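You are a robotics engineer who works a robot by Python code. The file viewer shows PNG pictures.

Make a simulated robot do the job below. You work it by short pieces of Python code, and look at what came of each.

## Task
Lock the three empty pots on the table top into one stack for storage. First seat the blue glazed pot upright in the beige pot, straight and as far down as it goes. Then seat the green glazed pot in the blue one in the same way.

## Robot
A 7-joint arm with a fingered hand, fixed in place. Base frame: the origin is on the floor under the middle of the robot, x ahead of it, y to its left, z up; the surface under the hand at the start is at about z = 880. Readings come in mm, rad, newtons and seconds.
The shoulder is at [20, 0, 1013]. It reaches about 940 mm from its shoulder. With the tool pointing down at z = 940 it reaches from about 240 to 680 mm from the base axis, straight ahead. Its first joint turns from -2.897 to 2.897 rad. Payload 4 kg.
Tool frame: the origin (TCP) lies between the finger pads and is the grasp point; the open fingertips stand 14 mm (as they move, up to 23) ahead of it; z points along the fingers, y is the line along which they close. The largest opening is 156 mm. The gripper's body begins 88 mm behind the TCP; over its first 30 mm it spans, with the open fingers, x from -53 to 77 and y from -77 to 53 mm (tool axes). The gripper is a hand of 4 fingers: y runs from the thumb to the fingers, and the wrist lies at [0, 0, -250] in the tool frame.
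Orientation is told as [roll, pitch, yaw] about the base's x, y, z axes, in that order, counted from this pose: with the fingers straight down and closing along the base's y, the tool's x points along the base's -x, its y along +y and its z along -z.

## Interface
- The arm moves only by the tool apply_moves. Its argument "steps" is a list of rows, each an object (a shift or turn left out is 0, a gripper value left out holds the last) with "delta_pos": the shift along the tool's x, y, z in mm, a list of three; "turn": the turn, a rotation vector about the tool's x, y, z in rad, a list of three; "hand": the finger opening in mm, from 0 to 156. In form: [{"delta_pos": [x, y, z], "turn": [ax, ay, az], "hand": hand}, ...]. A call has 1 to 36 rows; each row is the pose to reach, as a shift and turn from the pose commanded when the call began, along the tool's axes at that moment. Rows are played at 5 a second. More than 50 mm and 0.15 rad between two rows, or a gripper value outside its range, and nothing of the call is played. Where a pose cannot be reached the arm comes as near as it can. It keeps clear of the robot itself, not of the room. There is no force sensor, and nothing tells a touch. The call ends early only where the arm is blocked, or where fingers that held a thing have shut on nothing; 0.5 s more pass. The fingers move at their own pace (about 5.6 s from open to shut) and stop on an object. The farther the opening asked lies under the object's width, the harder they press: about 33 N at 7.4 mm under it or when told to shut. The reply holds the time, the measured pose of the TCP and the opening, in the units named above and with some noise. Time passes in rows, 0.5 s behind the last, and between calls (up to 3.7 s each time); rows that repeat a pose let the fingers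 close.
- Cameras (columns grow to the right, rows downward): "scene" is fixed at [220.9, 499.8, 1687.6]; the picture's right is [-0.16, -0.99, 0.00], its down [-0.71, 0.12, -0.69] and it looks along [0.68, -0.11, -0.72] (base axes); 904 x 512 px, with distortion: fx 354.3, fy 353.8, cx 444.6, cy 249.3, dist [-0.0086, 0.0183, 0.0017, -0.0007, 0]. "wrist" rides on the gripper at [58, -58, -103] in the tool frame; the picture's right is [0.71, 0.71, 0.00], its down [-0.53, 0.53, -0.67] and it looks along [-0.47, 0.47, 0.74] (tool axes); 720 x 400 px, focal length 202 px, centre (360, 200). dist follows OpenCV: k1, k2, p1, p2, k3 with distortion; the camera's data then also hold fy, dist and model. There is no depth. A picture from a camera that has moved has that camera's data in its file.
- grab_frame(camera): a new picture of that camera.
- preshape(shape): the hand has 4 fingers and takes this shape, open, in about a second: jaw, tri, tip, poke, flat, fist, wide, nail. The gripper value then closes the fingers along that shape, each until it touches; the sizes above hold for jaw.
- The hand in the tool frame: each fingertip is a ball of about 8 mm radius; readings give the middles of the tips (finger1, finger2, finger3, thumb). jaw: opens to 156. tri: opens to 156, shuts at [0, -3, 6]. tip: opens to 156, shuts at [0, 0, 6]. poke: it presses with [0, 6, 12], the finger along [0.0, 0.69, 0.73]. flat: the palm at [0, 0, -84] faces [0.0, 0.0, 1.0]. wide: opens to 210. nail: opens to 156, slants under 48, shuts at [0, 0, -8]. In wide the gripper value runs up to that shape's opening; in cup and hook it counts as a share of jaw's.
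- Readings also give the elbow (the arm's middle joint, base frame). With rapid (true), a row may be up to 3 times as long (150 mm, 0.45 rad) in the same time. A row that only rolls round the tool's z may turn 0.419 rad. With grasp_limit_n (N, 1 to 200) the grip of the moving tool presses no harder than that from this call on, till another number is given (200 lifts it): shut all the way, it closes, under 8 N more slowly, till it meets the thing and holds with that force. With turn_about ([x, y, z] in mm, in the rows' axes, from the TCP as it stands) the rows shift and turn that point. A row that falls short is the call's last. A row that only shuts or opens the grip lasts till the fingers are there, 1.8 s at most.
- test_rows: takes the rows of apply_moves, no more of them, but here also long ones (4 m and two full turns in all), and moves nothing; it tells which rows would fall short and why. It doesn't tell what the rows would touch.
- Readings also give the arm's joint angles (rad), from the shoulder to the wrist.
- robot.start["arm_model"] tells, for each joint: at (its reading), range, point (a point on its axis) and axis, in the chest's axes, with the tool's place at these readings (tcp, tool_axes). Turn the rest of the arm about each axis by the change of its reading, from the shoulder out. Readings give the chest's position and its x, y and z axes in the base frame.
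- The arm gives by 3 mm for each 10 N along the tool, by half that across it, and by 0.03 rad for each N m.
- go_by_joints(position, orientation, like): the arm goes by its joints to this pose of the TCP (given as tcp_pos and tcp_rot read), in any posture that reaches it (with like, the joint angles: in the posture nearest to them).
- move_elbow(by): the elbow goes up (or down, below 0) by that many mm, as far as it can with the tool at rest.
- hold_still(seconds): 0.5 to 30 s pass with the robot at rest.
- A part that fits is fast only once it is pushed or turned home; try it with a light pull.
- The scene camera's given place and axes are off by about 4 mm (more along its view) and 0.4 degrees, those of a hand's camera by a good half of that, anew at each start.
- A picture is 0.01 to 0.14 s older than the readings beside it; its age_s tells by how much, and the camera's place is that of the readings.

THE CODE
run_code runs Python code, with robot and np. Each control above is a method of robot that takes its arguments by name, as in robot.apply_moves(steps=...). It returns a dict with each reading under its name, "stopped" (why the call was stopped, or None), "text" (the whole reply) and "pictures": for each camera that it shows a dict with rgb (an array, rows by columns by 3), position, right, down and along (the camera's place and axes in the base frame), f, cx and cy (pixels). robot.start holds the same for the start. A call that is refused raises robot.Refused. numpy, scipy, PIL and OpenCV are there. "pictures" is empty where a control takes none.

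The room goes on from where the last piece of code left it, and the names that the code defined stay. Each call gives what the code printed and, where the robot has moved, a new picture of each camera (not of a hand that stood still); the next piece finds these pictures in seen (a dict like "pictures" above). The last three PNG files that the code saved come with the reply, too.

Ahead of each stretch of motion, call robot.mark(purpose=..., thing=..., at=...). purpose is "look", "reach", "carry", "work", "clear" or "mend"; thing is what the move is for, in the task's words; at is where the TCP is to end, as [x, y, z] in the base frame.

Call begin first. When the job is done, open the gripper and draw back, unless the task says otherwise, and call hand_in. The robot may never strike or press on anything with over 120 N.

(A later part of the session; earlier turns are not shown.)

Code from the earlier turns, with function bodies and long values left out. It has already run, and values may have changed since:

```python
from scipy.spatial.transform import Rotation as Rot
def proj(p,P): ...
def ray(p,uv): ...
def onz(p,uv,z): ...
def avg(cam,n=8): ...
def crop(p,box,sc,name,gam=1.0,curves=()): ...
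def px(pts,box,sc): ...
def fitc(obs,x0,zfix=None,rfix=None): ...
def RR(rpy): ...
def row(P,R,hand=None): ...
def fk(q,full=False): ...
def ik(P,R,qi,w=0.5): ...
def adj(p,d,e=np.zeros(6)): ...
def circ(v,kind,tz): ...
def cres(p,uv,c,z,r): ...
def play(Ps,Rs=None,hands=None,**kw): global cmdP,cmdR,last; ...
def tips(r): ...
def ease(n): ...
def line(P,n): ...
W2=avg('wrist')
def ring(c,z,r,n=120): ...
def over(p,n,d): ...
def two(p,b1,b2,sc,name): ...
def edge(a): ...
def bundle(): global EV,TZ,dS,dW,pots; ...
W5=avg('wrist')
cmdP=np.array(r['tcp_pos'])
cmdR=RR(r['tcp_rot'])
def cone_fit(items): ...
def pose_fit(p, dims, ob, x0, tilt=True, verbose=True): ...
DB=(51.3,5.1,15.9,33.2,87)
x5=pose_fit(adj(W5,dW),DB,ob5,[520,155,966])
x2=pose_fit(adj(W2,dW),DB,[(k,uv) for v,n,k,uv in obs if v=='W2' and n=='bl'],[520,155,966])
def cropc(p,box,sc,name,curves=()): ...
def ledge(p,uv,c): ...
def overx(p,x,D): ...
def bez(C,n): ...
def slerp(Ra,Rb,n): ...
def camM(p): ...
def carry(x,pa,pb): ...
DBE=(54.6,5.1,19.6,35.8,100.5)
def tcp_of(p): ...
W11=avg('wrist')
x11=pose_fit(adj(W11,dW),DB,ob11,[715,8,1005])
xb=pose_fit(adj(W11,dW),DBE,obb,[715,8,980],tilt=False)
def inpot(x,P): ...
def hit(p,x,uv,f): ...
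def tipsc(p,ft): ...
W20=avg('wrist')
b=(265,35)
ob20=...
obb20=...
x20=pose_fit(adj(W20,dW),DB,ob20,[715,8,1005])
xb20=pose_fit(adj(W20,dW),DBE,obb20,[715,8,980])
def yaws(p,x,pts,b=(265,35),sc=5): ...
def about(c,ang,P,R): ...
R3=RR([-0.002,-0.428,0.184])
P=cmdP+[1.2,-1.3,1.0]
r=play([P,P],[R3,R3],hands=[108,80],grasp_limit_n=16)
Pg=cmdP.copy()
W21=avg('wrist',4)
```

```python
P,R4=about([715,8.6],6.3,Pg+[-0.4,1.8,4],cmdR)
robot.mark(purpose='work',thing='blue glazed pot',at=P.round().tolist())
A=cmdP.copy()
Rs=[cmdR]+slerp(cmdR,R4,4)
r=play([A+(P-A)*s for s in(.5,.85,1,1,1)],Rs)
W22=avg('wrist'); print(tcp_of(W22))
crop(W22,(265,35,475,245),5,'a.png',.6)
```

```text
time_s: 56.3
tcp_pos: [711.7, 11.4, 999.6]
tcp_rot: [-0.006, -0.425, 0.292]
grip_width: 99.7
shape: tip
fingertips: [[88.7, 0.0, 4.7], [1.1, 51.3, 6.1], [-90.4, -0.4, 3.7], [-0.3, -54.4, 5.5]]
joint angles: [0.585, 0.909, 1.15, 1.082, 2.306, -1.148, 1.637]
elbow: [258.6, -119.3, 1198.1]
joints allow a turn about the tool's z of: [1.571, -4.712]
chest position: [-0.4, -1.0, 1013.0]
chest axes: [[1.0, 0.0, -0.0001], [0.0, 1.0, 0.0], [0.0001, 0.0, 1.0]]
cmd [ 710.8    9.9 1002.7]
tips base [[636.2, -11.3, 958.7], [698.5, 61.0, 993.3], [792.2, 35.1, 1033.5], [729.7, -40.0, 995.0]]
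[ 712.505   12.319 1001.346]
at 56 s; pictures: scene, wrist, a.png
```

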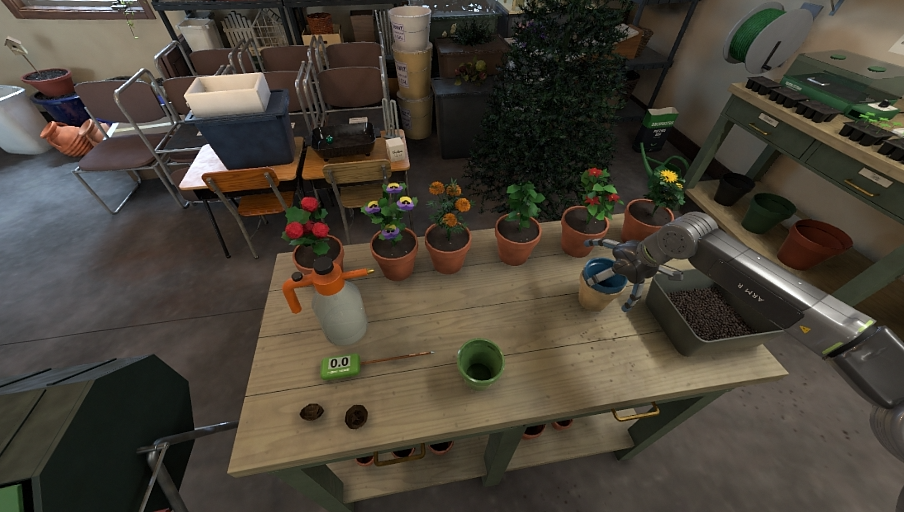

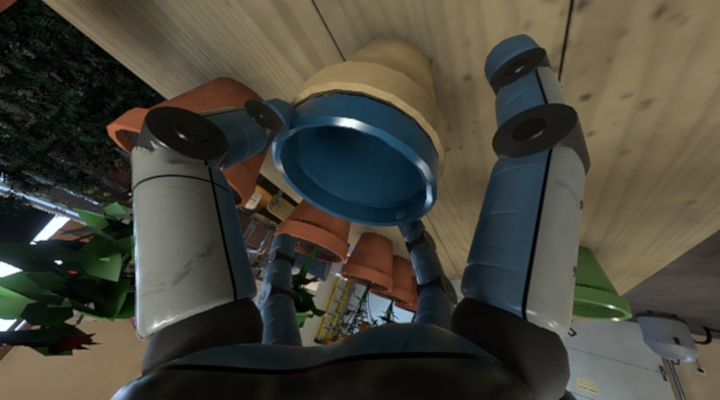

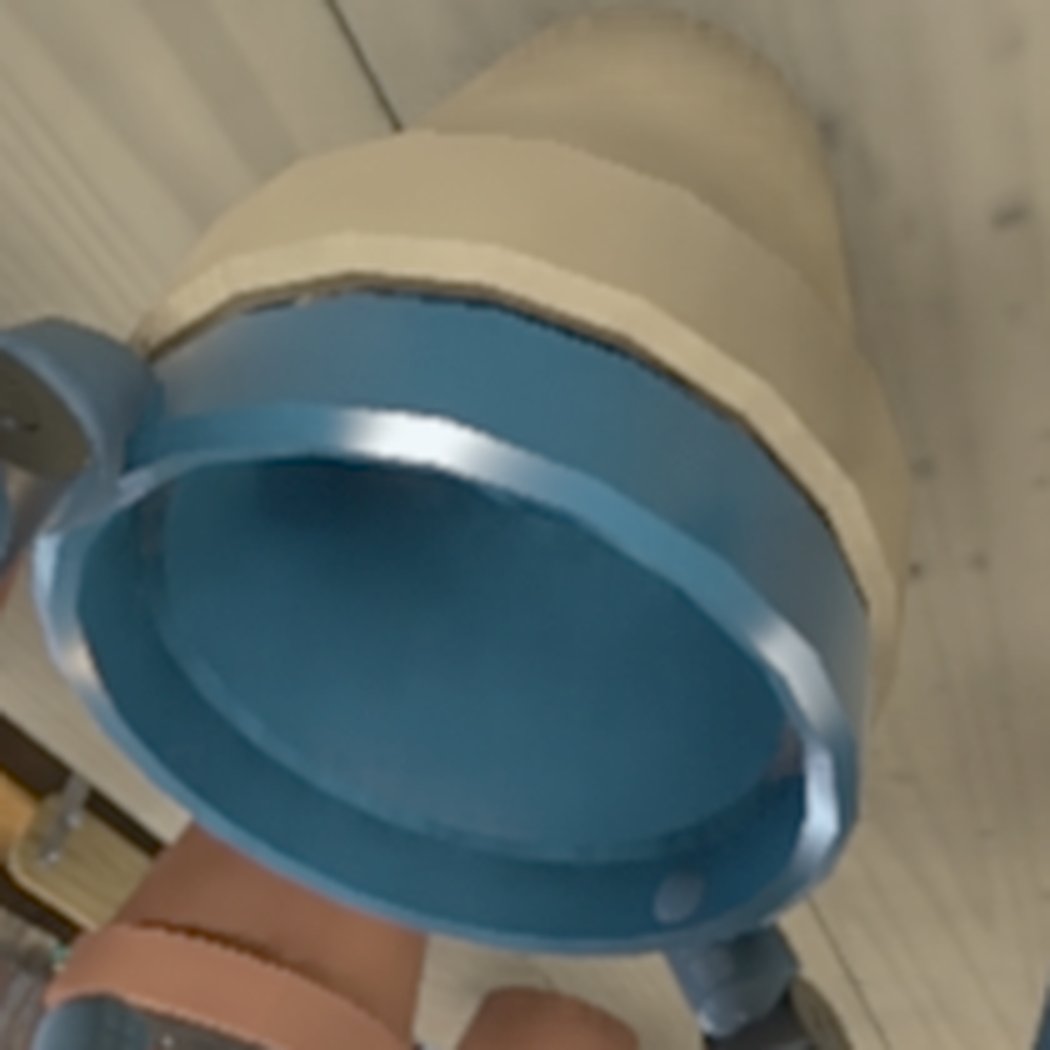

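```python
b=(265,35)
ob22=[('out',px([(430,415),(305,403),(185,415),(45,530),(32,580),(60,670),(150,778),(280,872),(430,932),(590,954),(770,915),(840,855),(856,770),(822,660),(725,558),(580,468)],b,5)),
('in',px([(410,468),(300,457),(200,472),(120,515),(80,590),(105,690),(198,797),(320,872),(460,917),(610,936),(735,910),(795,855),(803,760),(752,660),(650,573),(540,513)],b,5)),
('col',px([(190,345),(245,315),(370,292),(480,302),(620,353),(735,425),(820,518),(865,610)],b,5))]
obb22=[('out',px([(140,335),(225,260),(345,232),(490,247),(640,302),(765,385),(850,480),(893,580),(890,670)],b,5)),
('col',px([(300,165),(410,133),(545,139),(680,184),(790,260),(870,360),(908,465)],b,5)),
('base',px([(560,24),(635,8),(715,26),(780,75),(822,148)],b,5))]
x22=pose_fit(adj(W22,dW),DB,ob22,[715,8,1005]); xb22=pose_fit(adj(W22,dW),DBE,obb22,[715,8,980])
print(yaws(W22,x22,[(185,415),(305,403),(430,415),(580,468),(725,558),(822,660)]),yaws(W22,xb22,[(225,260),(345,232),(490,247),(640,302),(765,385),(850,480),(893,580)]))
print(inpot(x22,tipsc(W22,r['fingertips'])))
Pup=cmdP+np.r_[np.clip(xb22[:2]-x22[:2],-1.5,1.5),0]
P=Pup+[0,0,-17]
robot.mark(purpose='work',thing='blue glazed pot',at=P.round().tolist())
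r=play([Pup-[0,0,d] for d in (1.5,4,7,10,13,15.5,17)])
W23=avg('wrist'); print(tcp_of(W23))
crop(W23,(265,35,475,245),5,'a.png',.6)
```

```text
[ 714.5    7.3 1003.2] tilt deg [-0.5 -0.6] rms 0.7
[716.1   7.7 980.4] tilt deg [-0.2  0.4] rms 0.41
(array([ -96.4, -110.8, -123.4, -138. , -154.4, -170.6]), np.float64(-4.8)) (array([ -92.4, -107.6, -122.9, -138.6, -153.9, -168.6, -183.7]), np.float64(-3.2))
[[-77.43  -17.929 -43.13 ]
 [-14.925  54.015  -8.149]
 [ 78.965  27.811  31.212]
 [ 16.297 -46.971  -7.73 ]]
time_s: 58.2
tcp_pos: [714.0, 11.1, 995.3]
tcp_rot: [-0.012, -0.438, 0.303]
grip_width: 100.8
shape: tip
fingertips: [[88.7, 0.0, 4.7], [-2.3, 50.0, 4.8], [-90.1, -0.5, 4.7], [-0.3, -54.4, 5.5]]
joint angles: [0.602, 0.927, 1.18, 1.105, 2.265, -1.131, 1.651]
elbow: [261.8, -126.0, 1196.4]
joints allow a turn about the tool's z of: [1.571, -4.712]
chest position: [-0.8, -1.0, 1013.0]
chest axes: [[1.0, 0.0, 0.0004], [0.0, 1.0, 0.0], [-0.0004, 0.0, 1.0]]
cmd [712.3  10.4 985.7]
tips base [[639.3, -12.3, 953.4], [703.3, 60.1, 991.4], [793.9, 35.5, 1029.3], [732.5, -40.2, 991.0]]
[713.373  11.671 996.799]
at 58 s; pictures: scene, wrist, a.png
```

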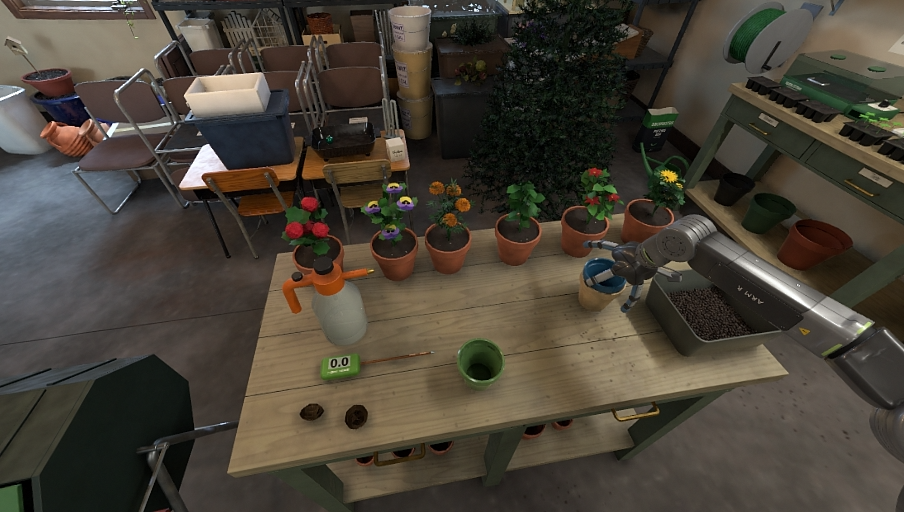

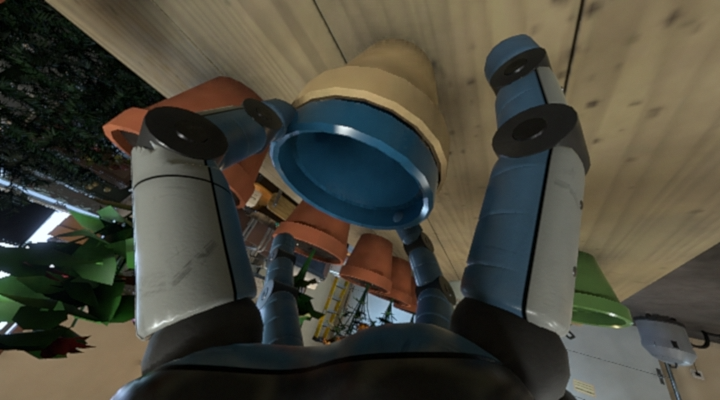

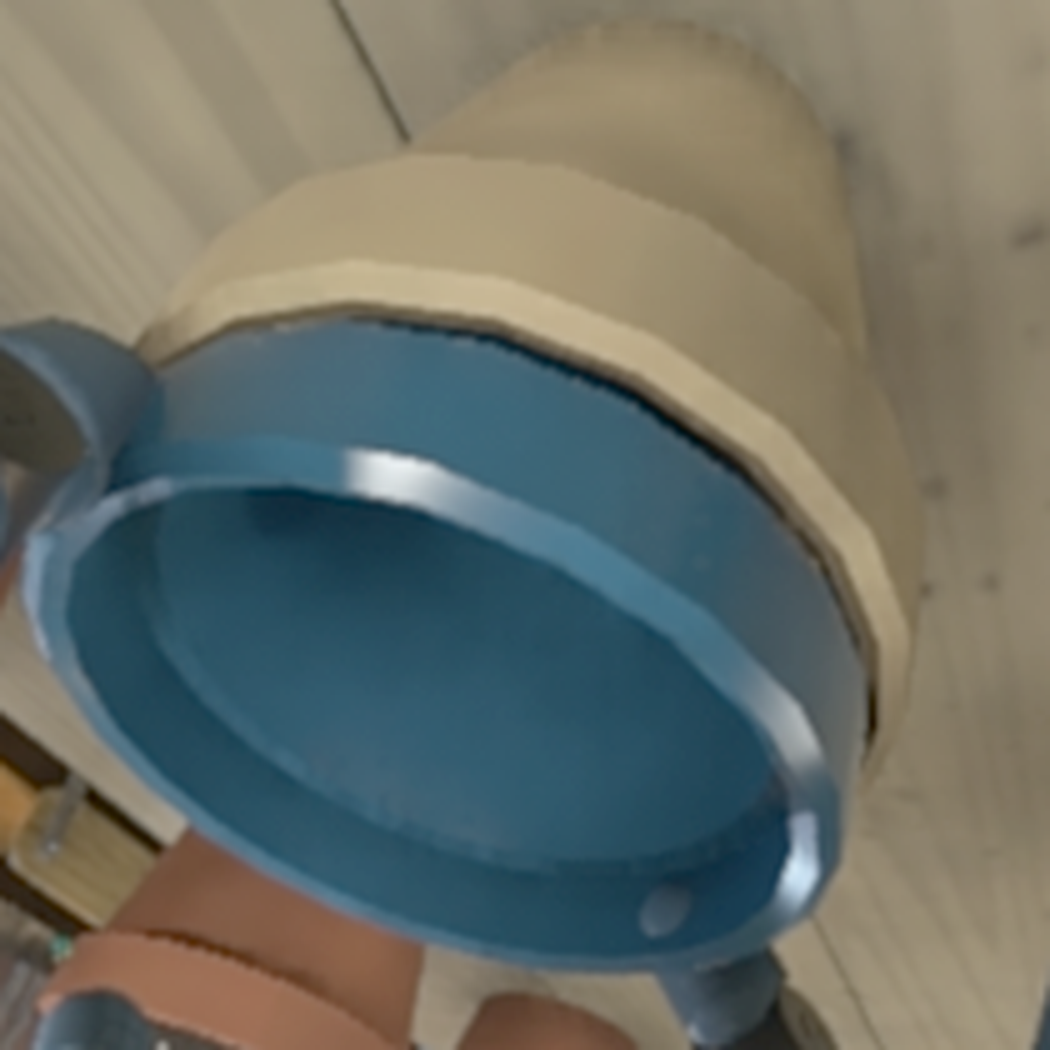

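```python
b=(265,35)
ob23=[('out',px([(405,452),(280,436),(170,442),(32,540),(22,595),(52,685),(145,795),(270,887),(420,947),(580,970),(765,942),(825,880),(838,810),(800,710),(700,600),(555,510)],b,5)),
('in',px([(395,505),(280,488),(185,497),(105,535),(68,600),(95,700),(190,812),(310,887),(450,934),(595,953),(720,932),(775,880),(785,795),(735,700),(630,610),(520,550)],b,5)),
('col',px([(180,365),(250,333),(360,321),(490,340),(620,395),(735,475),(820,570),(862,670)],b,5))]
obb23=[('out',px([(140,352),(230,285),(350,259),(495,276),(645,336),(770,420),(860,520),(905,620),(900,710)],b,5)),
('col',px([(305,183),(415,154),(555,164),(690,213),(800,290),(880,390),(918,495)],b,5)),
('base',px([(570,36),(645,20),(725,38),(790,87),(832,160)],b,5))]
x23=pose_fit(adj(W23,dW),DB,ob23,[715,8,1005]); xb23=pose_fit(adj(W23,dW),DBE,obb23,[715,8,980])
print(yaws(W23,x23,[(170,442),(280,436),(405,452),(555,510),(700,600),(800,710)]),yaws(W23,xb23,[(230,285),(350,259),(495,276),(645,336),(770,420),(860,520),(905,620)]))
print(inpot(x23,tipsc(W23,r['fingertips'])));print(inpot(xb23,tipsc(W23,r['fingertips'])))
```

```text
[ 716.9    7.1 1001.7] tilt deg [-0.4  0.1] rms 0.73
[715.8   7.6 980.7] tilt deg [-0.3  0.2] rms 0.4
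(array([ -97. , -110.3, -123.1, -137.9, -154.6, -172.7]), np.float64(-5.1)) (array([ -93.5, -108.3, -123.1, -138.5, -153.4, -168.6, -183.8]), np.float64(-3.5))
[[-77.777 -18.928 -47.929]
 [-13.723  52.98   -9.112]
 [ 76.663  27.851  29.073]
 [ 15.148 -47.363 -10.017]]
[[-76.721 -19.655 -27.111]
 [-12.744  52.361  11.635]
 [ 77.563  27.339  50.074]
 [ 16.127 -47.984  11.07 ]]
at 58 s; pictures: none, as the robot has not moved
```

```python
Pup,R5=about([715.8,7.6],-4.2,Pup+[-0.8,0,0],cmdR)
P=Pup+[0,0,-20]
robot.mark(purpose='work',thing='blue glazed pot',at=P.round().tolist())
A=cmdP.copy(); Ra=cmdR
Ps=[A+[0,0,3],A+[0,0,9],A+[0,0,14],Pup-[0,0,1],Pup-[0,0,2]]+[Pup-[0,0,d] for d in (5,8.5,12,15.5,18.5,20)]
Rs=[Ra,Ra]+slerp(Ra,R5,3)+[R5]*6
r=play(Ps,Rs)
W24=avg('wrist'); print(tcp_of(W24))
crop(W24,(265,35,475,245),5,'a.png',.6)
```

```text
time_s: 60.8
tcp_pos: [712.1, 12.2, 993.7]
tcp_rot: [-0.005, -0.441, 0.23]
grip_width: 100.2
shape: tip
fingertips: [[88.7, 0.0, 4.7], [-0.7, 50.2, 5.5], [-90.1, -0.5, 4.7], [0.1, -55.6, 6.2]]
joint angles: [0.593, 0.908, 1.155, 1.126, 2.258, -1.114, 1.74]
elbow: [257.8, -121.1, 1203.8]
joints allow a turn about the tool's z of: [1.396, -4.887]
chest position: [-0.9, -1.0, 1013.0]
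chest axes: [[1.0, 0.0, 0.0004], [0.0, 1.0, 0.0], [-0.0004, 0.0, 1.0]]
cmd [711.7  10.7 982.7]
tips base [[636.0, -5.7, 951.6], [703.7, 61.8, 988.8], [793.5, 30.7, 1027.9], [727.2, -41.4, 988.3]]
[713.235  13.285 993.99 ]
at 61 s; pictures: scene, wrist, a.png
```

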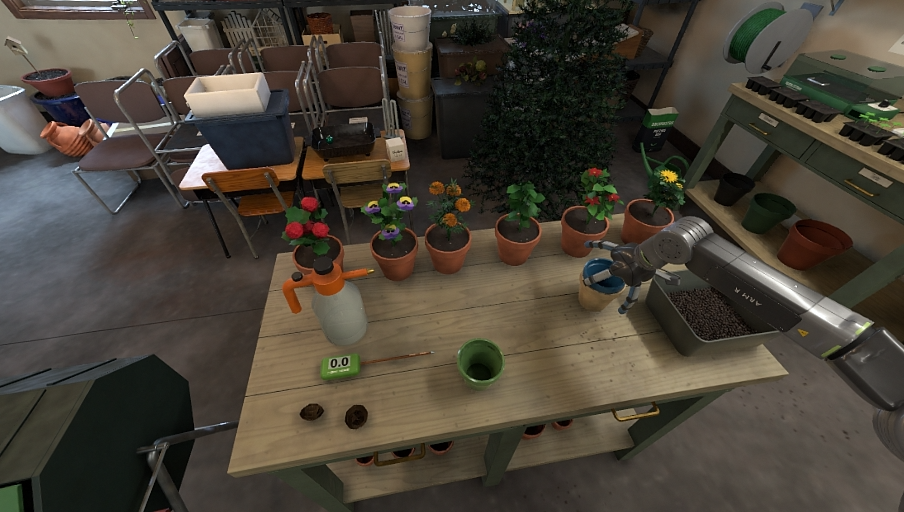

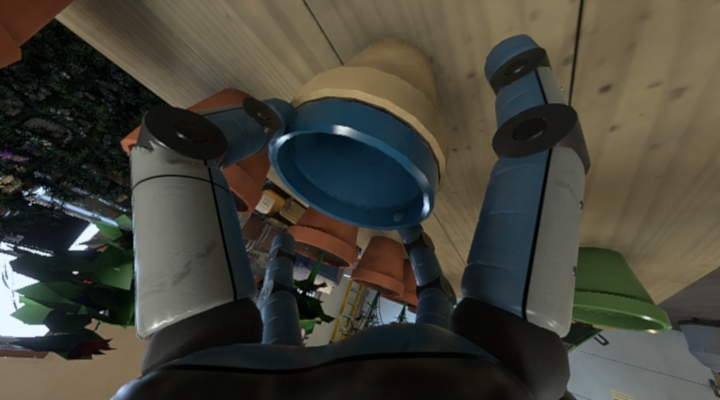

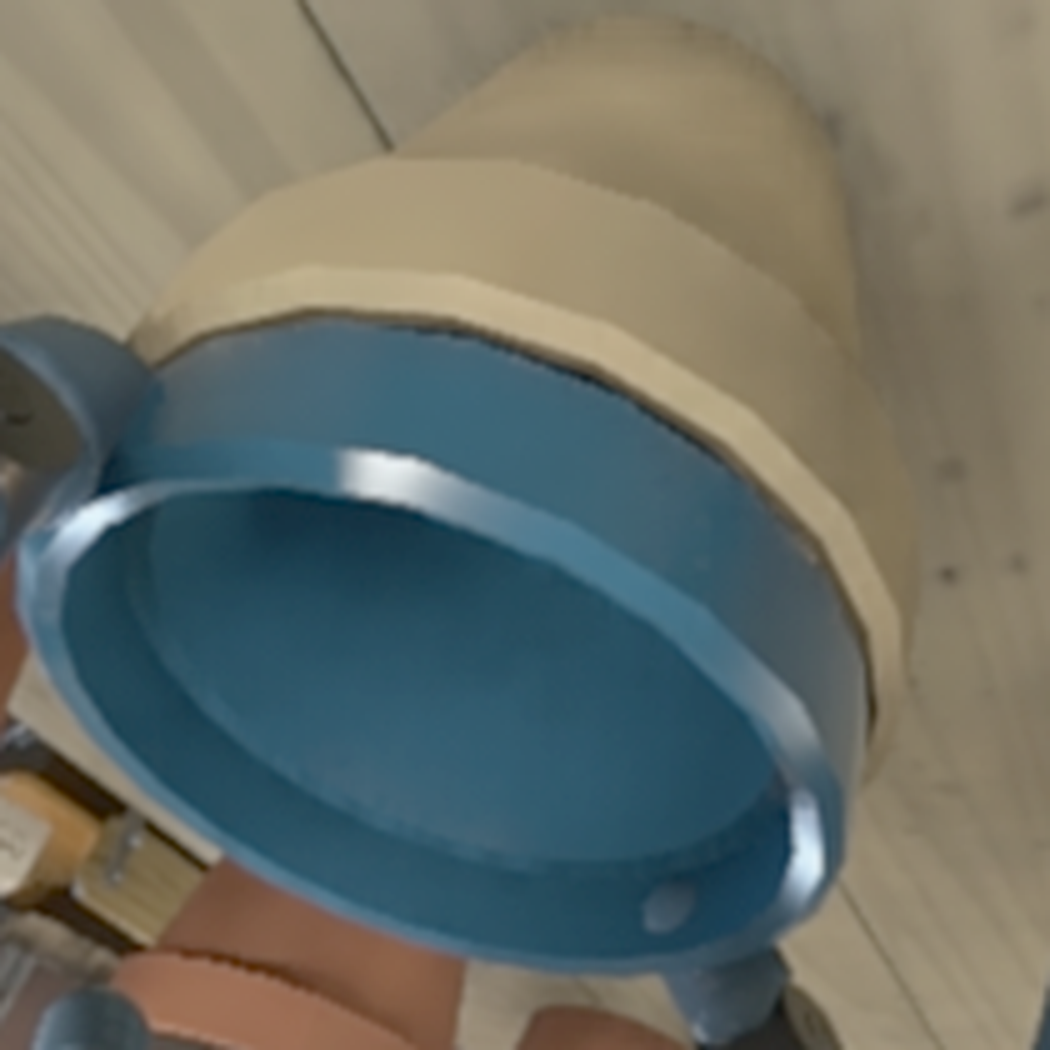

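```python
b=(265,35)
ob24=[(k,uv+np.array([-0.3,0.1])) for k,uv in ob23]
obb24=[('out',px([(130,345),(205,297),(320,265),(460,273),(610,322),(745,403),(840,500),(895,600),(900,700)],b,5)),
('col',px([(270,195),(380,158),(510,158),(650,200),(770,272),(860,365),(912,470)],b,5)),
('base',px([(560,33),(635,17),(715,33),(782,82),(828,157)],b,5))]
x24=pose_fit(adj(W24,dW),DB,ob24,[715,8,1005]); xb24=pose_fit(adj(W24,dW),DBE,obb24,[715,8,980])
print(yaws(W24,x24,[(165,443),(275,438),(403,455),(555,512),(700,600),(800,710)]),yaws(W24,xb24,[(205,297),(320,265),(460,273),(610,322),(745,403),(840,500),(895,600)]))
print(inpot(xb24,tipsc(W24,r['fingertips'])))
P=cmdP+[0,0,13]
robot.mark(purpose='work',thing='blue glazed pot',at=P.round().tolist())
r=play(line(P,4)+[P],hands=[None,None,None,None,112])
W25=avg('wrist'); print(tcp_of(W25))
crop(W25,(265,35,475,245),5,'a.png',.6)
```

```text
[716.5   8.4 998.9] tilt deg [-0.  0.] rms 0.73
[715.2   8.3 979.8] tilt deg [-0.2 -0.1] rms 0.25
(array([-101. , -114.1, -127.1, -142.1, -158.5, -176.5]), np.float64(6.0)) (array([ -95.7, -110.4, -124.7, -139.4, -154.3, -168.8, -183.6]), np.float64(-4.6))
[[-77.808 -13.254 -28.761]
 [ -9.992  53.867   8.764]
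 [ 79.689  22.494  47.979]
 [ 13.226 -49.348   8.044]]
time_s: 63.2
tcp_pos: [712.3, 12.4, 996.5]
tcp_rot: [0.0, -0.43, 0.22]
grip_width: 111.5
shape: tip
fingertips: [[111.7, 0.4, -8.3], [0.2, 64.1, 5.8], [-112.8, 0.1, -9.6], [-0.1, -63.8, 5.9]]
joint angles: [0.581, 0.911, 1.152, 1.103, 2.265, -1.138, 1.738]
elbow: [262.2, -118.8, 1199.9]
joints allow a turn about the tool's z of: [1.396, -4.712]
chest position: [-0.5, -1.0, 1013.0]
chest axes: [[1.0, 0.0, 0.0], [0.0, 1.0, 0.0], [0.0, 0.0, 1.0]]
cmd [711.7  10.7 995.7]
tips base [[609.8, -10.1, 957.5], [700.5, 75.4, 991.1], [808.4, 34.0, 1052.2], [728.7, -49.3, 991.2]]
[713.759  13.078 996.757]
at 63 s; pictures: scene, wrist, a.png
```

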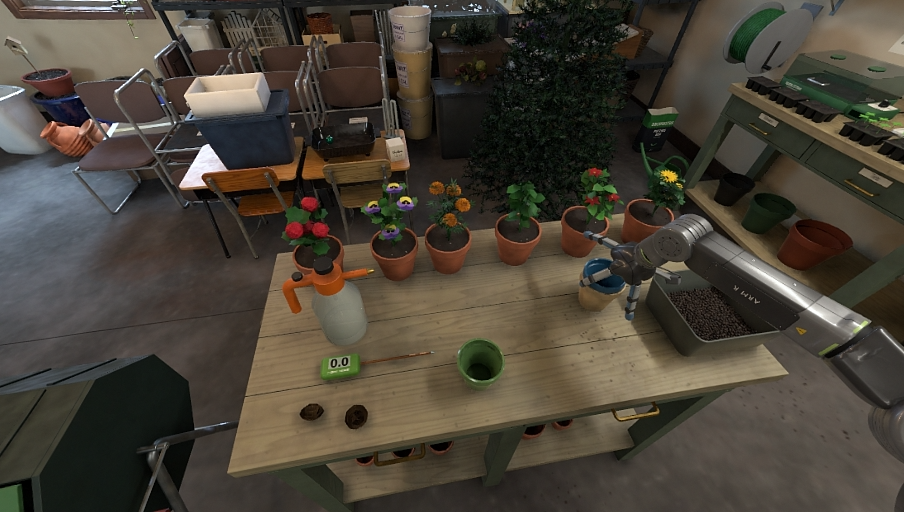

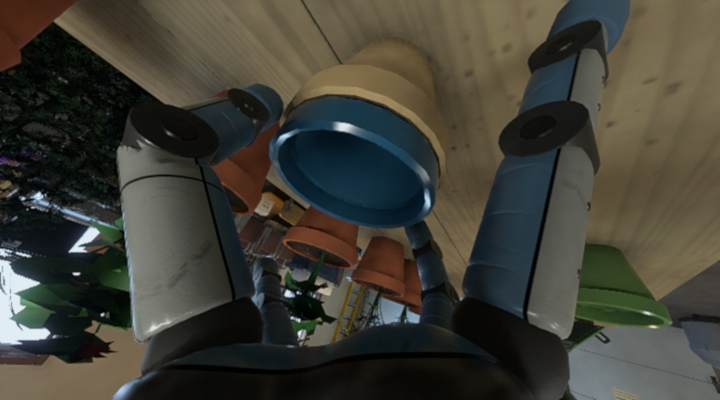

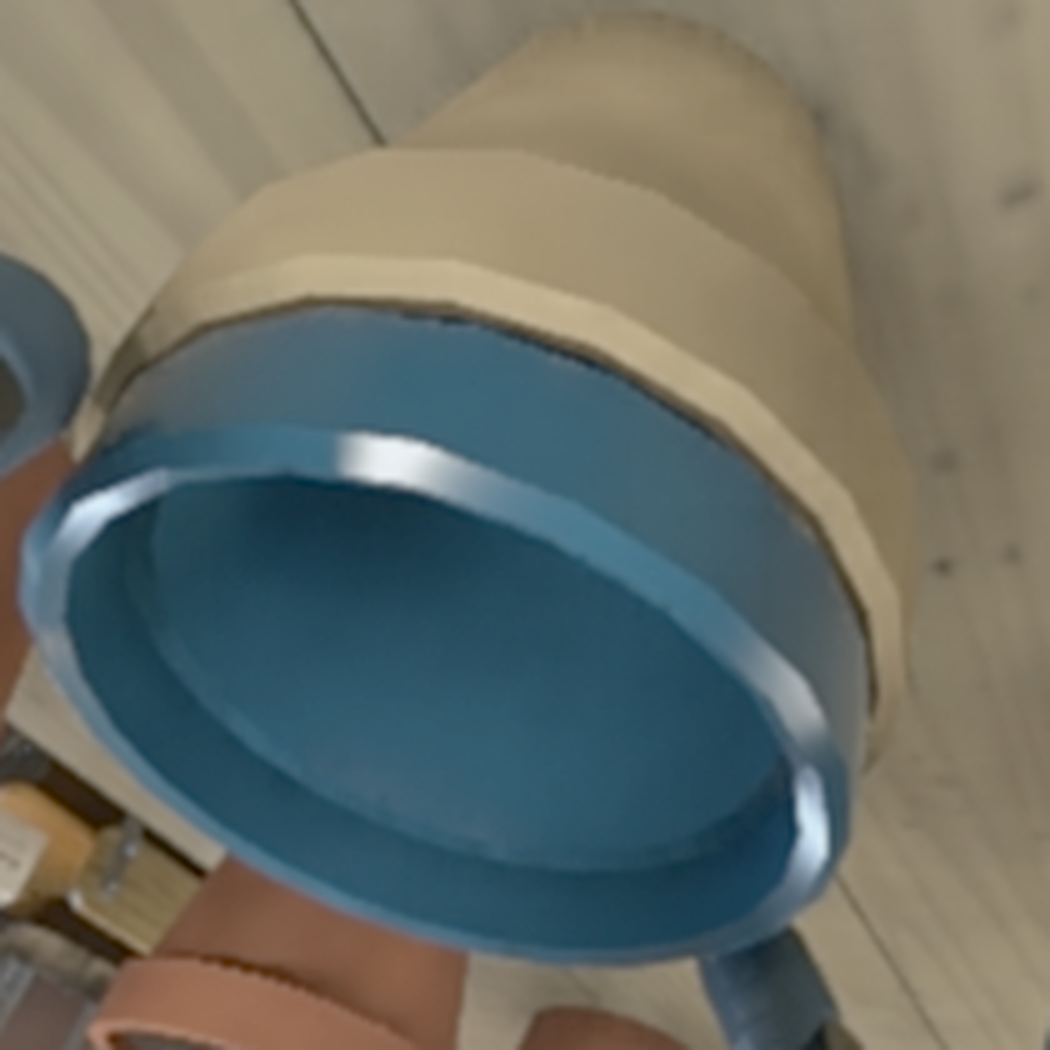

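```python
b=(265,35)
ob25=[('out',px([(400,435),(275,423),(160,432),(75,470),(30,530),(20,590),(52,685),(145,790),(270,880),(420,942),(585,965),(740,945),(830,875),(846,800),(808,695),(705,585),(555,493)],b,5)),
('in',px([(390,488),(275,473),(180,484),(100,525),(66,595),(95,700),(190,808),(310,882),(450,928),(595,947),(722,927),(785,872),(792,785),(740,688),(635,598),(520,535)],b,5)),
('col',px([(120,400),(180,350),(250,318),(360,307),(490,327),(620,380),(735,460),(822,555),(866,655)],b,5))]
obb25=[('out',px([(78,420),(120,342),(200,288),(315,256),(455,262),(605,308),(742,390),(840,487),(895,587),(902,690)],b,5)),
('col',px([(268,187),(378,150),(508,149),(648,190),(768,262),(858,355),(910,460)],b,5)),
('base',px([(556,28),(632,12),(712,27),(780,76),(826,152)],b,5))]
x25=pose_fit(adj(W25,dW),DB,ob25,[715,8,1005]); xb25=pose_fit(adj(W25,dW),DBE,obb25,[715,8,980])
T=inpot(x25,tipsc(W25,r['fingertips'])); m=(T[1]+T[3])/2; print(T,m)
P=cmdP+np.clip(np.array([0.3,1.3,-7.2])-m,-4,4); print(P-cmdP)
robot.mark(purpose='work',thing='blue glazed pot',at=(P+[0,0,4]).round().tolist())
r=play([P,P,P+[0,0,1.5],P+[0,0,3.5],P+[0,0,5]],hands=[107,80,80,80,80],grasp_limit_n=16)
W26=avg('wrist'); print(tcp_of(W26))
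crop(W26,(265,35,475,245),5,'a.png',.6)
```

```text
[ 716.     7.3 1001.3] tilt deg [-0.2  0.7] rms 0.58
[715.1   7.2 982.7] tilt deg [-0.2  0.4] rms 0.21
[[-103.989  -17.131  -45.599]
 [ -13.579   68.234  -10.571]
 [  93.485   26.518   51.882]
 [  14.463  -56.553  -10.4  ]] [  0.442   5.841 -10.486]
[-0.142 -4.     3.286]
time_s: 65.5
tcp_pos: [713.3, 7.8, 1002.7]
tcp_rot: [0.0, -0.43, 0.22]
grip_width: 89.6
shape: tip
fingertips: [[98.4, 0.2, 1.4], [-0.3, 53.3, 6.5], [-100.1, 0.5, -0.3], [0.8, -53.2, 5.4]]
joint angles: [0.583, 0.909, 1.157, 1.082, 2.272, -1.154, 1.723]
elbow: [258.6, -115.2, 1201.8]
joints allow a turn about the tool's z of: [1.396, -4.712]
chest position: [-0.4, -1.0, 1013.0]
chest axes: [[1.0, 0.0, -0.0001], [0.0, 1.0, 0.0], [0.0001, 0.0, 1.0]]
cmd [ 711.6    6.7 1004. ]
tips base [[626.5, -11.4, 960.4], [704.6, 60.5, 996.9], [801.9, 28.1, 1044.7], [726.4, -43.8, 997.5]]
[ 712.815    7.203 1002.968]
at 65 s; pictures: scene, wrist, a.png
```

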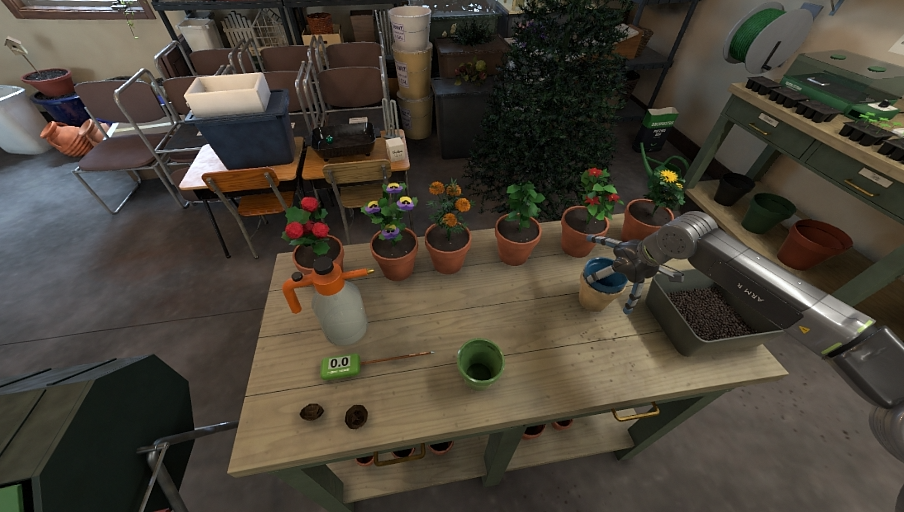

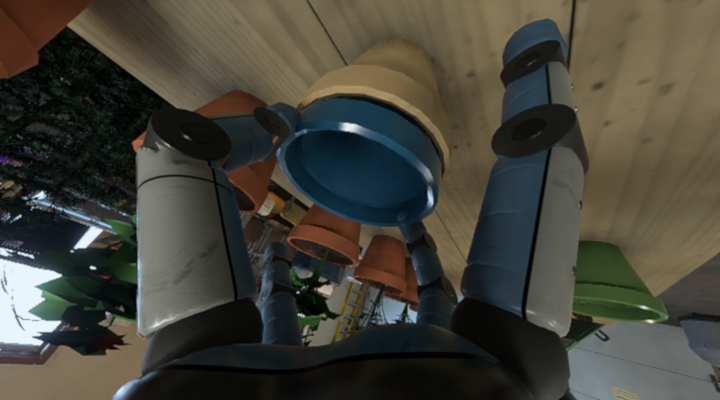

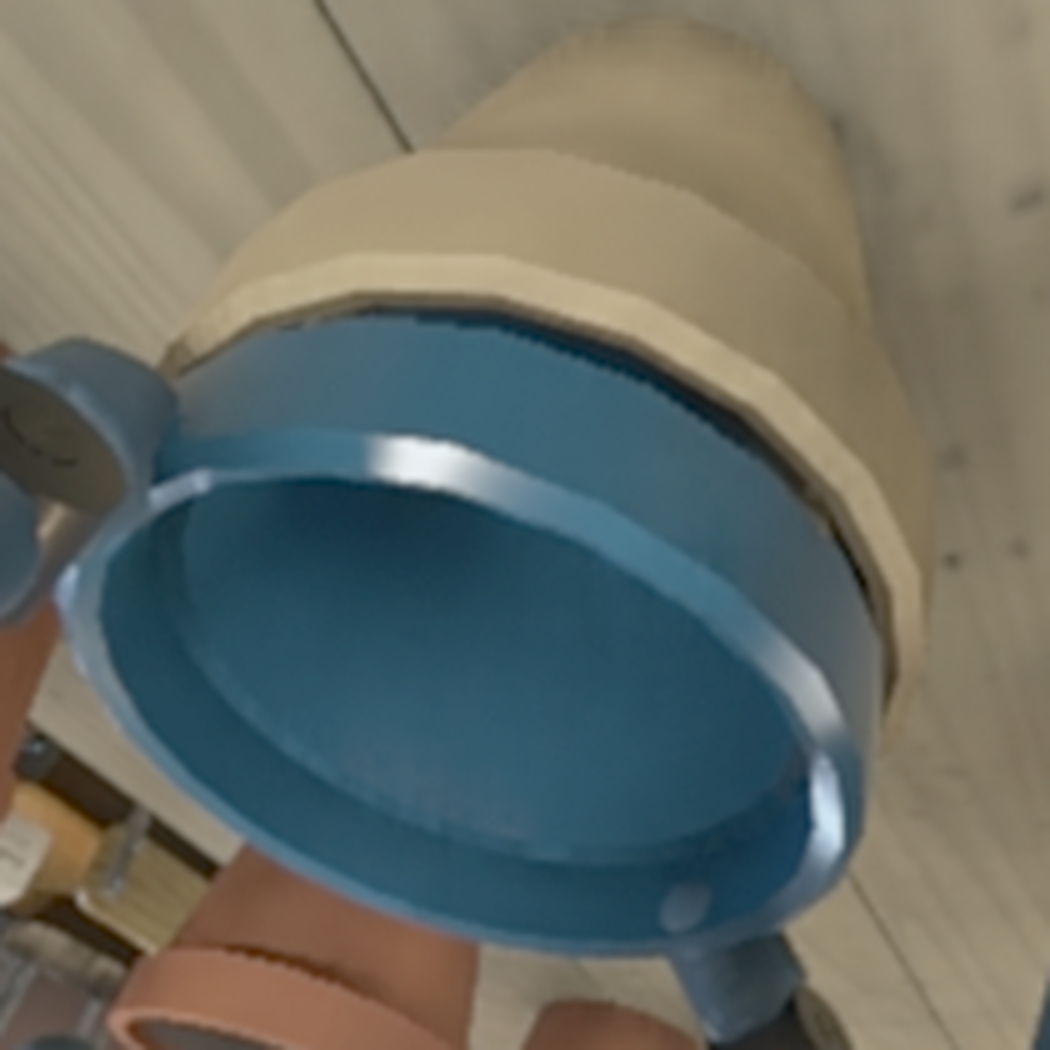

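```python
Pup,R6=about([715.8,7.3],-2.8,cmdP+[-0.5,0.5,0],cmdR)
P=Pup+[0,0,-21]
robot.mark(purpose='work',thing='blue glazed pot',at=P.round().tolist())
Ps=[Pup,Pup-[0,0,1]]+[Pup-[0,0,d] for d in (3.5,6.5,10,13.5,17,19.5,21)]
Rs=slerp(cmdR,R6,2)+[R6]*7
r=play(Ps,Rs)
W27=avg('wrist'); print(tcp_of(W27))
crop(W27,(265,35,475,245),5,'a.png',.6)
```

```text
time_s: 67.7
tcp_pos: [711.9, 9.4, 994.7]
tcp_rot: [-0.006, -0.441, 0.178]
grip_width: 89.3
shape: tip
fingertips: [[92.7, -0.7, 4.0], [-1.9, 52.2, 5.7], [-99.1, -0.1, 0.8], [0.5, -53.9, 6.0]]
joint angles: [0.592, 0.892, 1.138, 1.136, 2.257, -1.108, 1.794]
elbow: [257.7, -119.0, 1207.5]
joints allow a turn about the tool's z of: [1.396, -4.887]
chest position: [-0.9, -1.0, 1013.0]
chest axes: [[1.0, 0.0, 0.0005], [0.0, 1.0, 0.0], [-0.0005, 0.0, 1.0]]
cmd [711.1   7.4 983. ]
tips base [[631.2, -5.9, 951.5], [706.9, 61.5, 990.1], [800.5, 25.2, 1036.3], [723.4, -43.3, 989.4]]
[711.545   9.451 993.788]
at 68 s; pictures: scene, wrist, a.png
```

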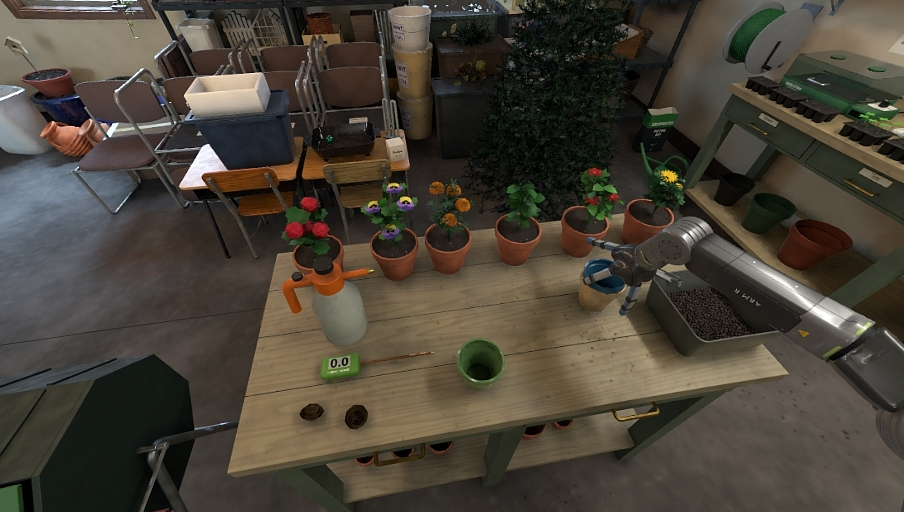

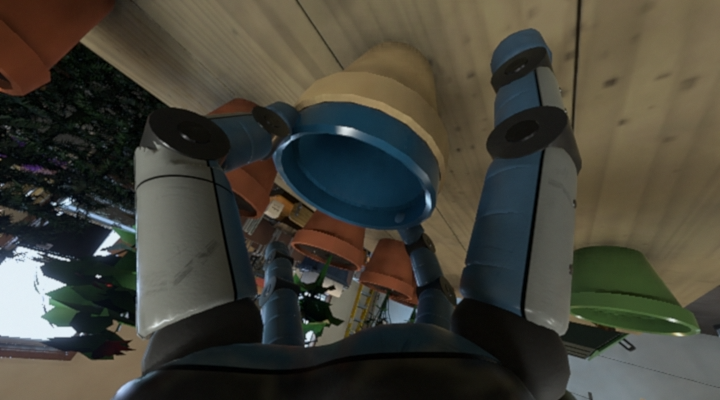

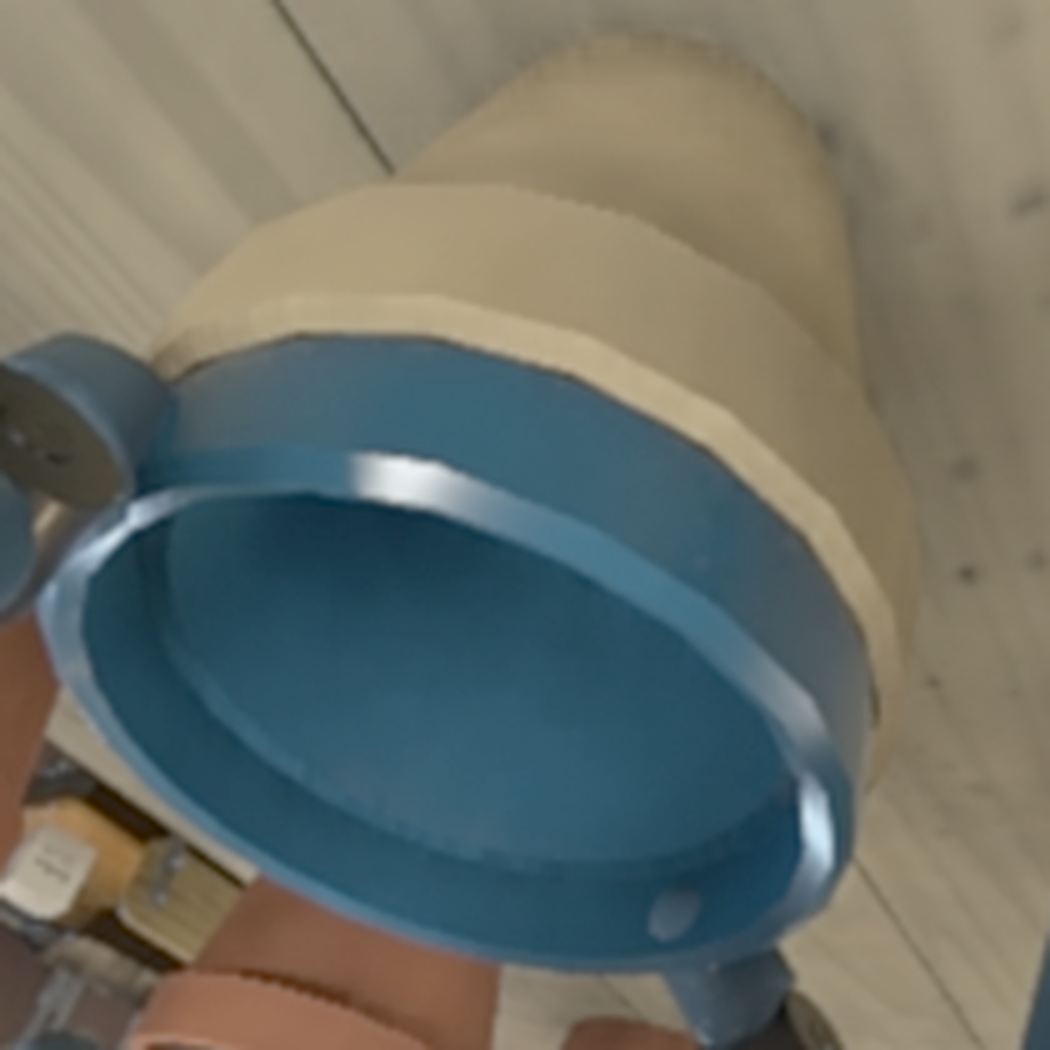

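```python
b=(265,35)
ob27=[('out',px([(435,461),(305,448),(185,455),(55,560),(38,615),(65,700),(155,802),(280,892),(430,950),(590,971),(775,938),(835,880),(850,800),(812,700),(715,600),(570,512)],b,5)),
('in',px([(420,510),(305,494),(200,508),(120,550),(83,620),(110,715),(200,818),(320,890),(460,936),(600,953),(725,933),(790,877),(798,790),(745,695),(645,610),(535,552)],b,5)),
('col',px([(205,370),(300,339),(425,339),(565,375),(695,443),(790,530),(855,635)],b,5))]
obb27=[('out',px([(190,332),(295,296),(435,295),(585,333),(725,410),(825,503),(885,605),(900,700)],b,5)),
('col',px([(255,228),(365,185),(490,183),(625,214),(755,282),(845,375),(903,480)],b,5)),
('base',px([(565,52),(640,33),(720,49),(788,97),(832,170)],b,5))]
x27=pose_fit(adj(W27,dW),DB,ob27,[715,8,1005]); xb27=pose_fit(adj(W27,dW),DBE,obb27,[715,8,980])
print(yaws(W27,x27,[(185,455),(305,448),(435,461),(580,517),(715,600),(812,700)]),yaws(W27,xb27,[(190,332),(295,296),(435,295),(585,333),(725,410),(825,503),(885,605)]))
print(inpot(xb27,tipsc(W27,r['fingertips'])))
P=Pup+[0,0,-1]
robot.mark(purpose='work',thing='blue glazed pot',at=P.round().tolist())
r=play([Pup-[0,0,d] for d in (18,13,9,6,4,2.5,1)])
W28=avg('wrist'); print(tcp_of(W28))
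crop(W28,(265,35,475,245),5,'a.png',.6)
```

```text
[714.5   6.7 997.6] tilt deg [-0.1 -1.1] rms 0.6
[714.5   6.7 978.9] tilt deg [0.1 0.5] rms 0.33
(array([-103.2, -117.7, -130.9, -145.1, -160.5, -177. ]), np.float64(3.4)) (array([ -94.2, -109.1, -124.4, -139.4, -154.8, -169.6, -185.2]), np.float64(-4.5))
[[-83.083 -13.041 -29.914]
 [ -7.795  54.209   9.573]
 [ 85.235  17.808  56.791]
 [  8.653 -50.637   8.918]]
time_s: 69.4
tcp_pos: [712.3, 8.4, 1001.7]
tcp_rot: [0.002, -0.426, 0.173]
grip_width: 89.7
shape: tip
fingertips: [[92.7, -0.7, 4.0], [-1.2, 53.4, 5.8], [-99.1, -0.1, 0.8], [-0.1, -53.3, 5.8]]
joint angles: [0.576, 0.895, 1.138, 1.096, 2.269, -1.145, 1.78]
elbow: [260.5, -113.0, 1204.4]
joints allow a turn about the tool's z of: [1.396, -4.887]
chest position: [-0.4, -1.0, 1013.0]
chest axes: [[1.0, 0.0, -0.0001], [0.0, 1.0, 0.0], [0.0001, 0.0, 1.0]]
cmd [ 711.1    7.4 1003. ]
tips base [[630.9, -6.5, 959.7], [706.5, 61.6, 997.0], [801.5, 23.9, 1041.9], [724.0, -43.7, 996.4]]
[ 712.657    7.769 1001.451]
at 69 s; pictures: scene, wrist, a.png
```

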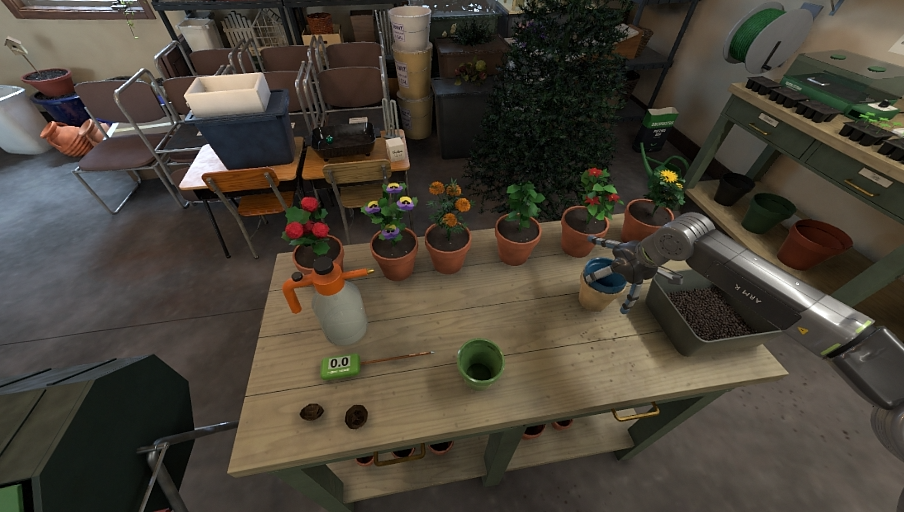

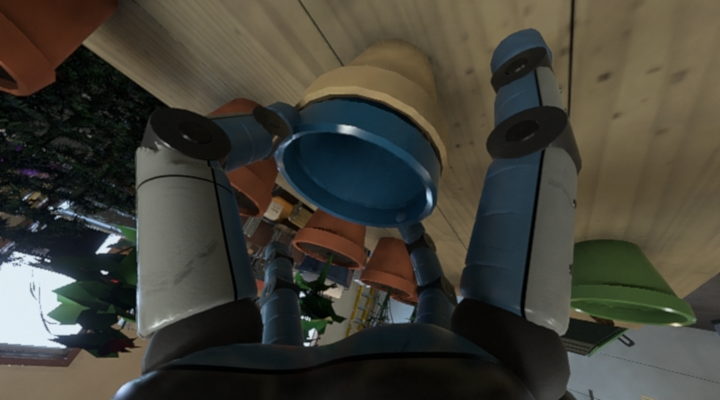

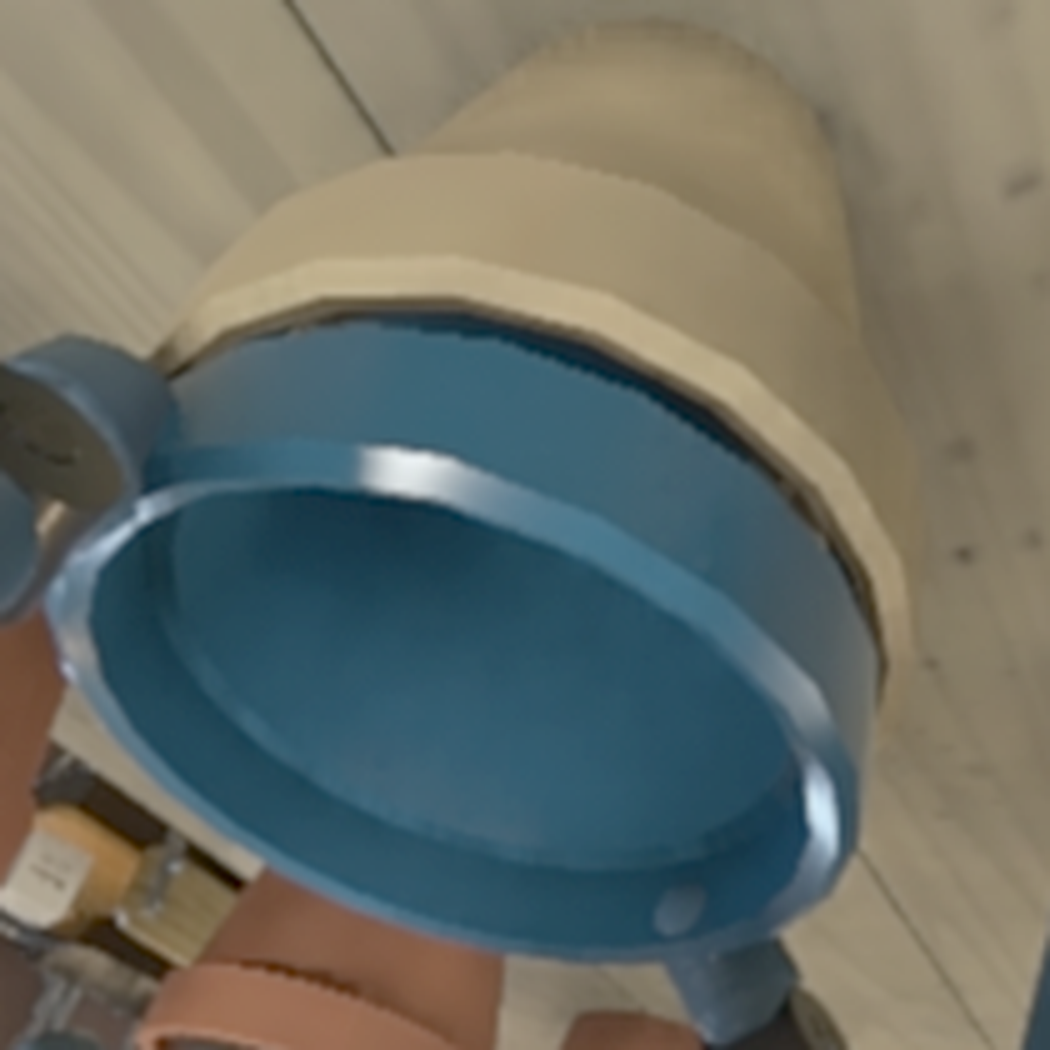

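```python
robot.mark(purpose='work',thing='blue glazed pot',at=(Pup-[0,0,8]).round().tolist())
zs=[4,16,27,30,24,13,4,-2,-6.5,-11,-15.5,-19.5,-22,-19,-13,-9.5]
r=play([Pup+[0.3,0,z] for z in zs]+[Pup+[0.3,0,-9.5]],hands=[None]*len(zs)+[116])
W29=avg('wrist'); S29=avg('scene'); print(tcp_of(W29))
crop(W29,(265,35,475,245),5,'a.png',.6)
```

```text
time_s: 74.4
tcp_pos: [711.7, 8.4, 992.7]
tcp_rot: [-0.001, -0.43, 0.173]
grip_width: 115.5
shape: tip
fingertips: [[114.0, 0.2, -11.1], [-0.4, 65.8, 5.8], [-113.0, -0.3, -10.7], [0.0, -65.6, 5.1]]
joint angles: [0.576, 0.899, 1.127, 1.11, 2.267, -1.127, 1.785]
elbow: [261.1, -115.5, 1203.6]
joints allow a turn about the tool's z of: [1.396, -4.887]
chest position: [-0.5, -1.0, 1013.0]
chest axes: [[1.0, 0.0, 0.0], [0.0, 1.0, 0.0], [0.0, 0.0, 1.0]]
cmd [711.4   7.4 994.5]
tips base [[605.0, -10.0, 955.3], [703.1, 73.7, 987.5], [808.5, 25.0, 1049.5], [725.1, -55.9, 988.1]]
[712.679   9.324 994.13 ]
at 74 s; pictures: scene, wrist, a.png
```

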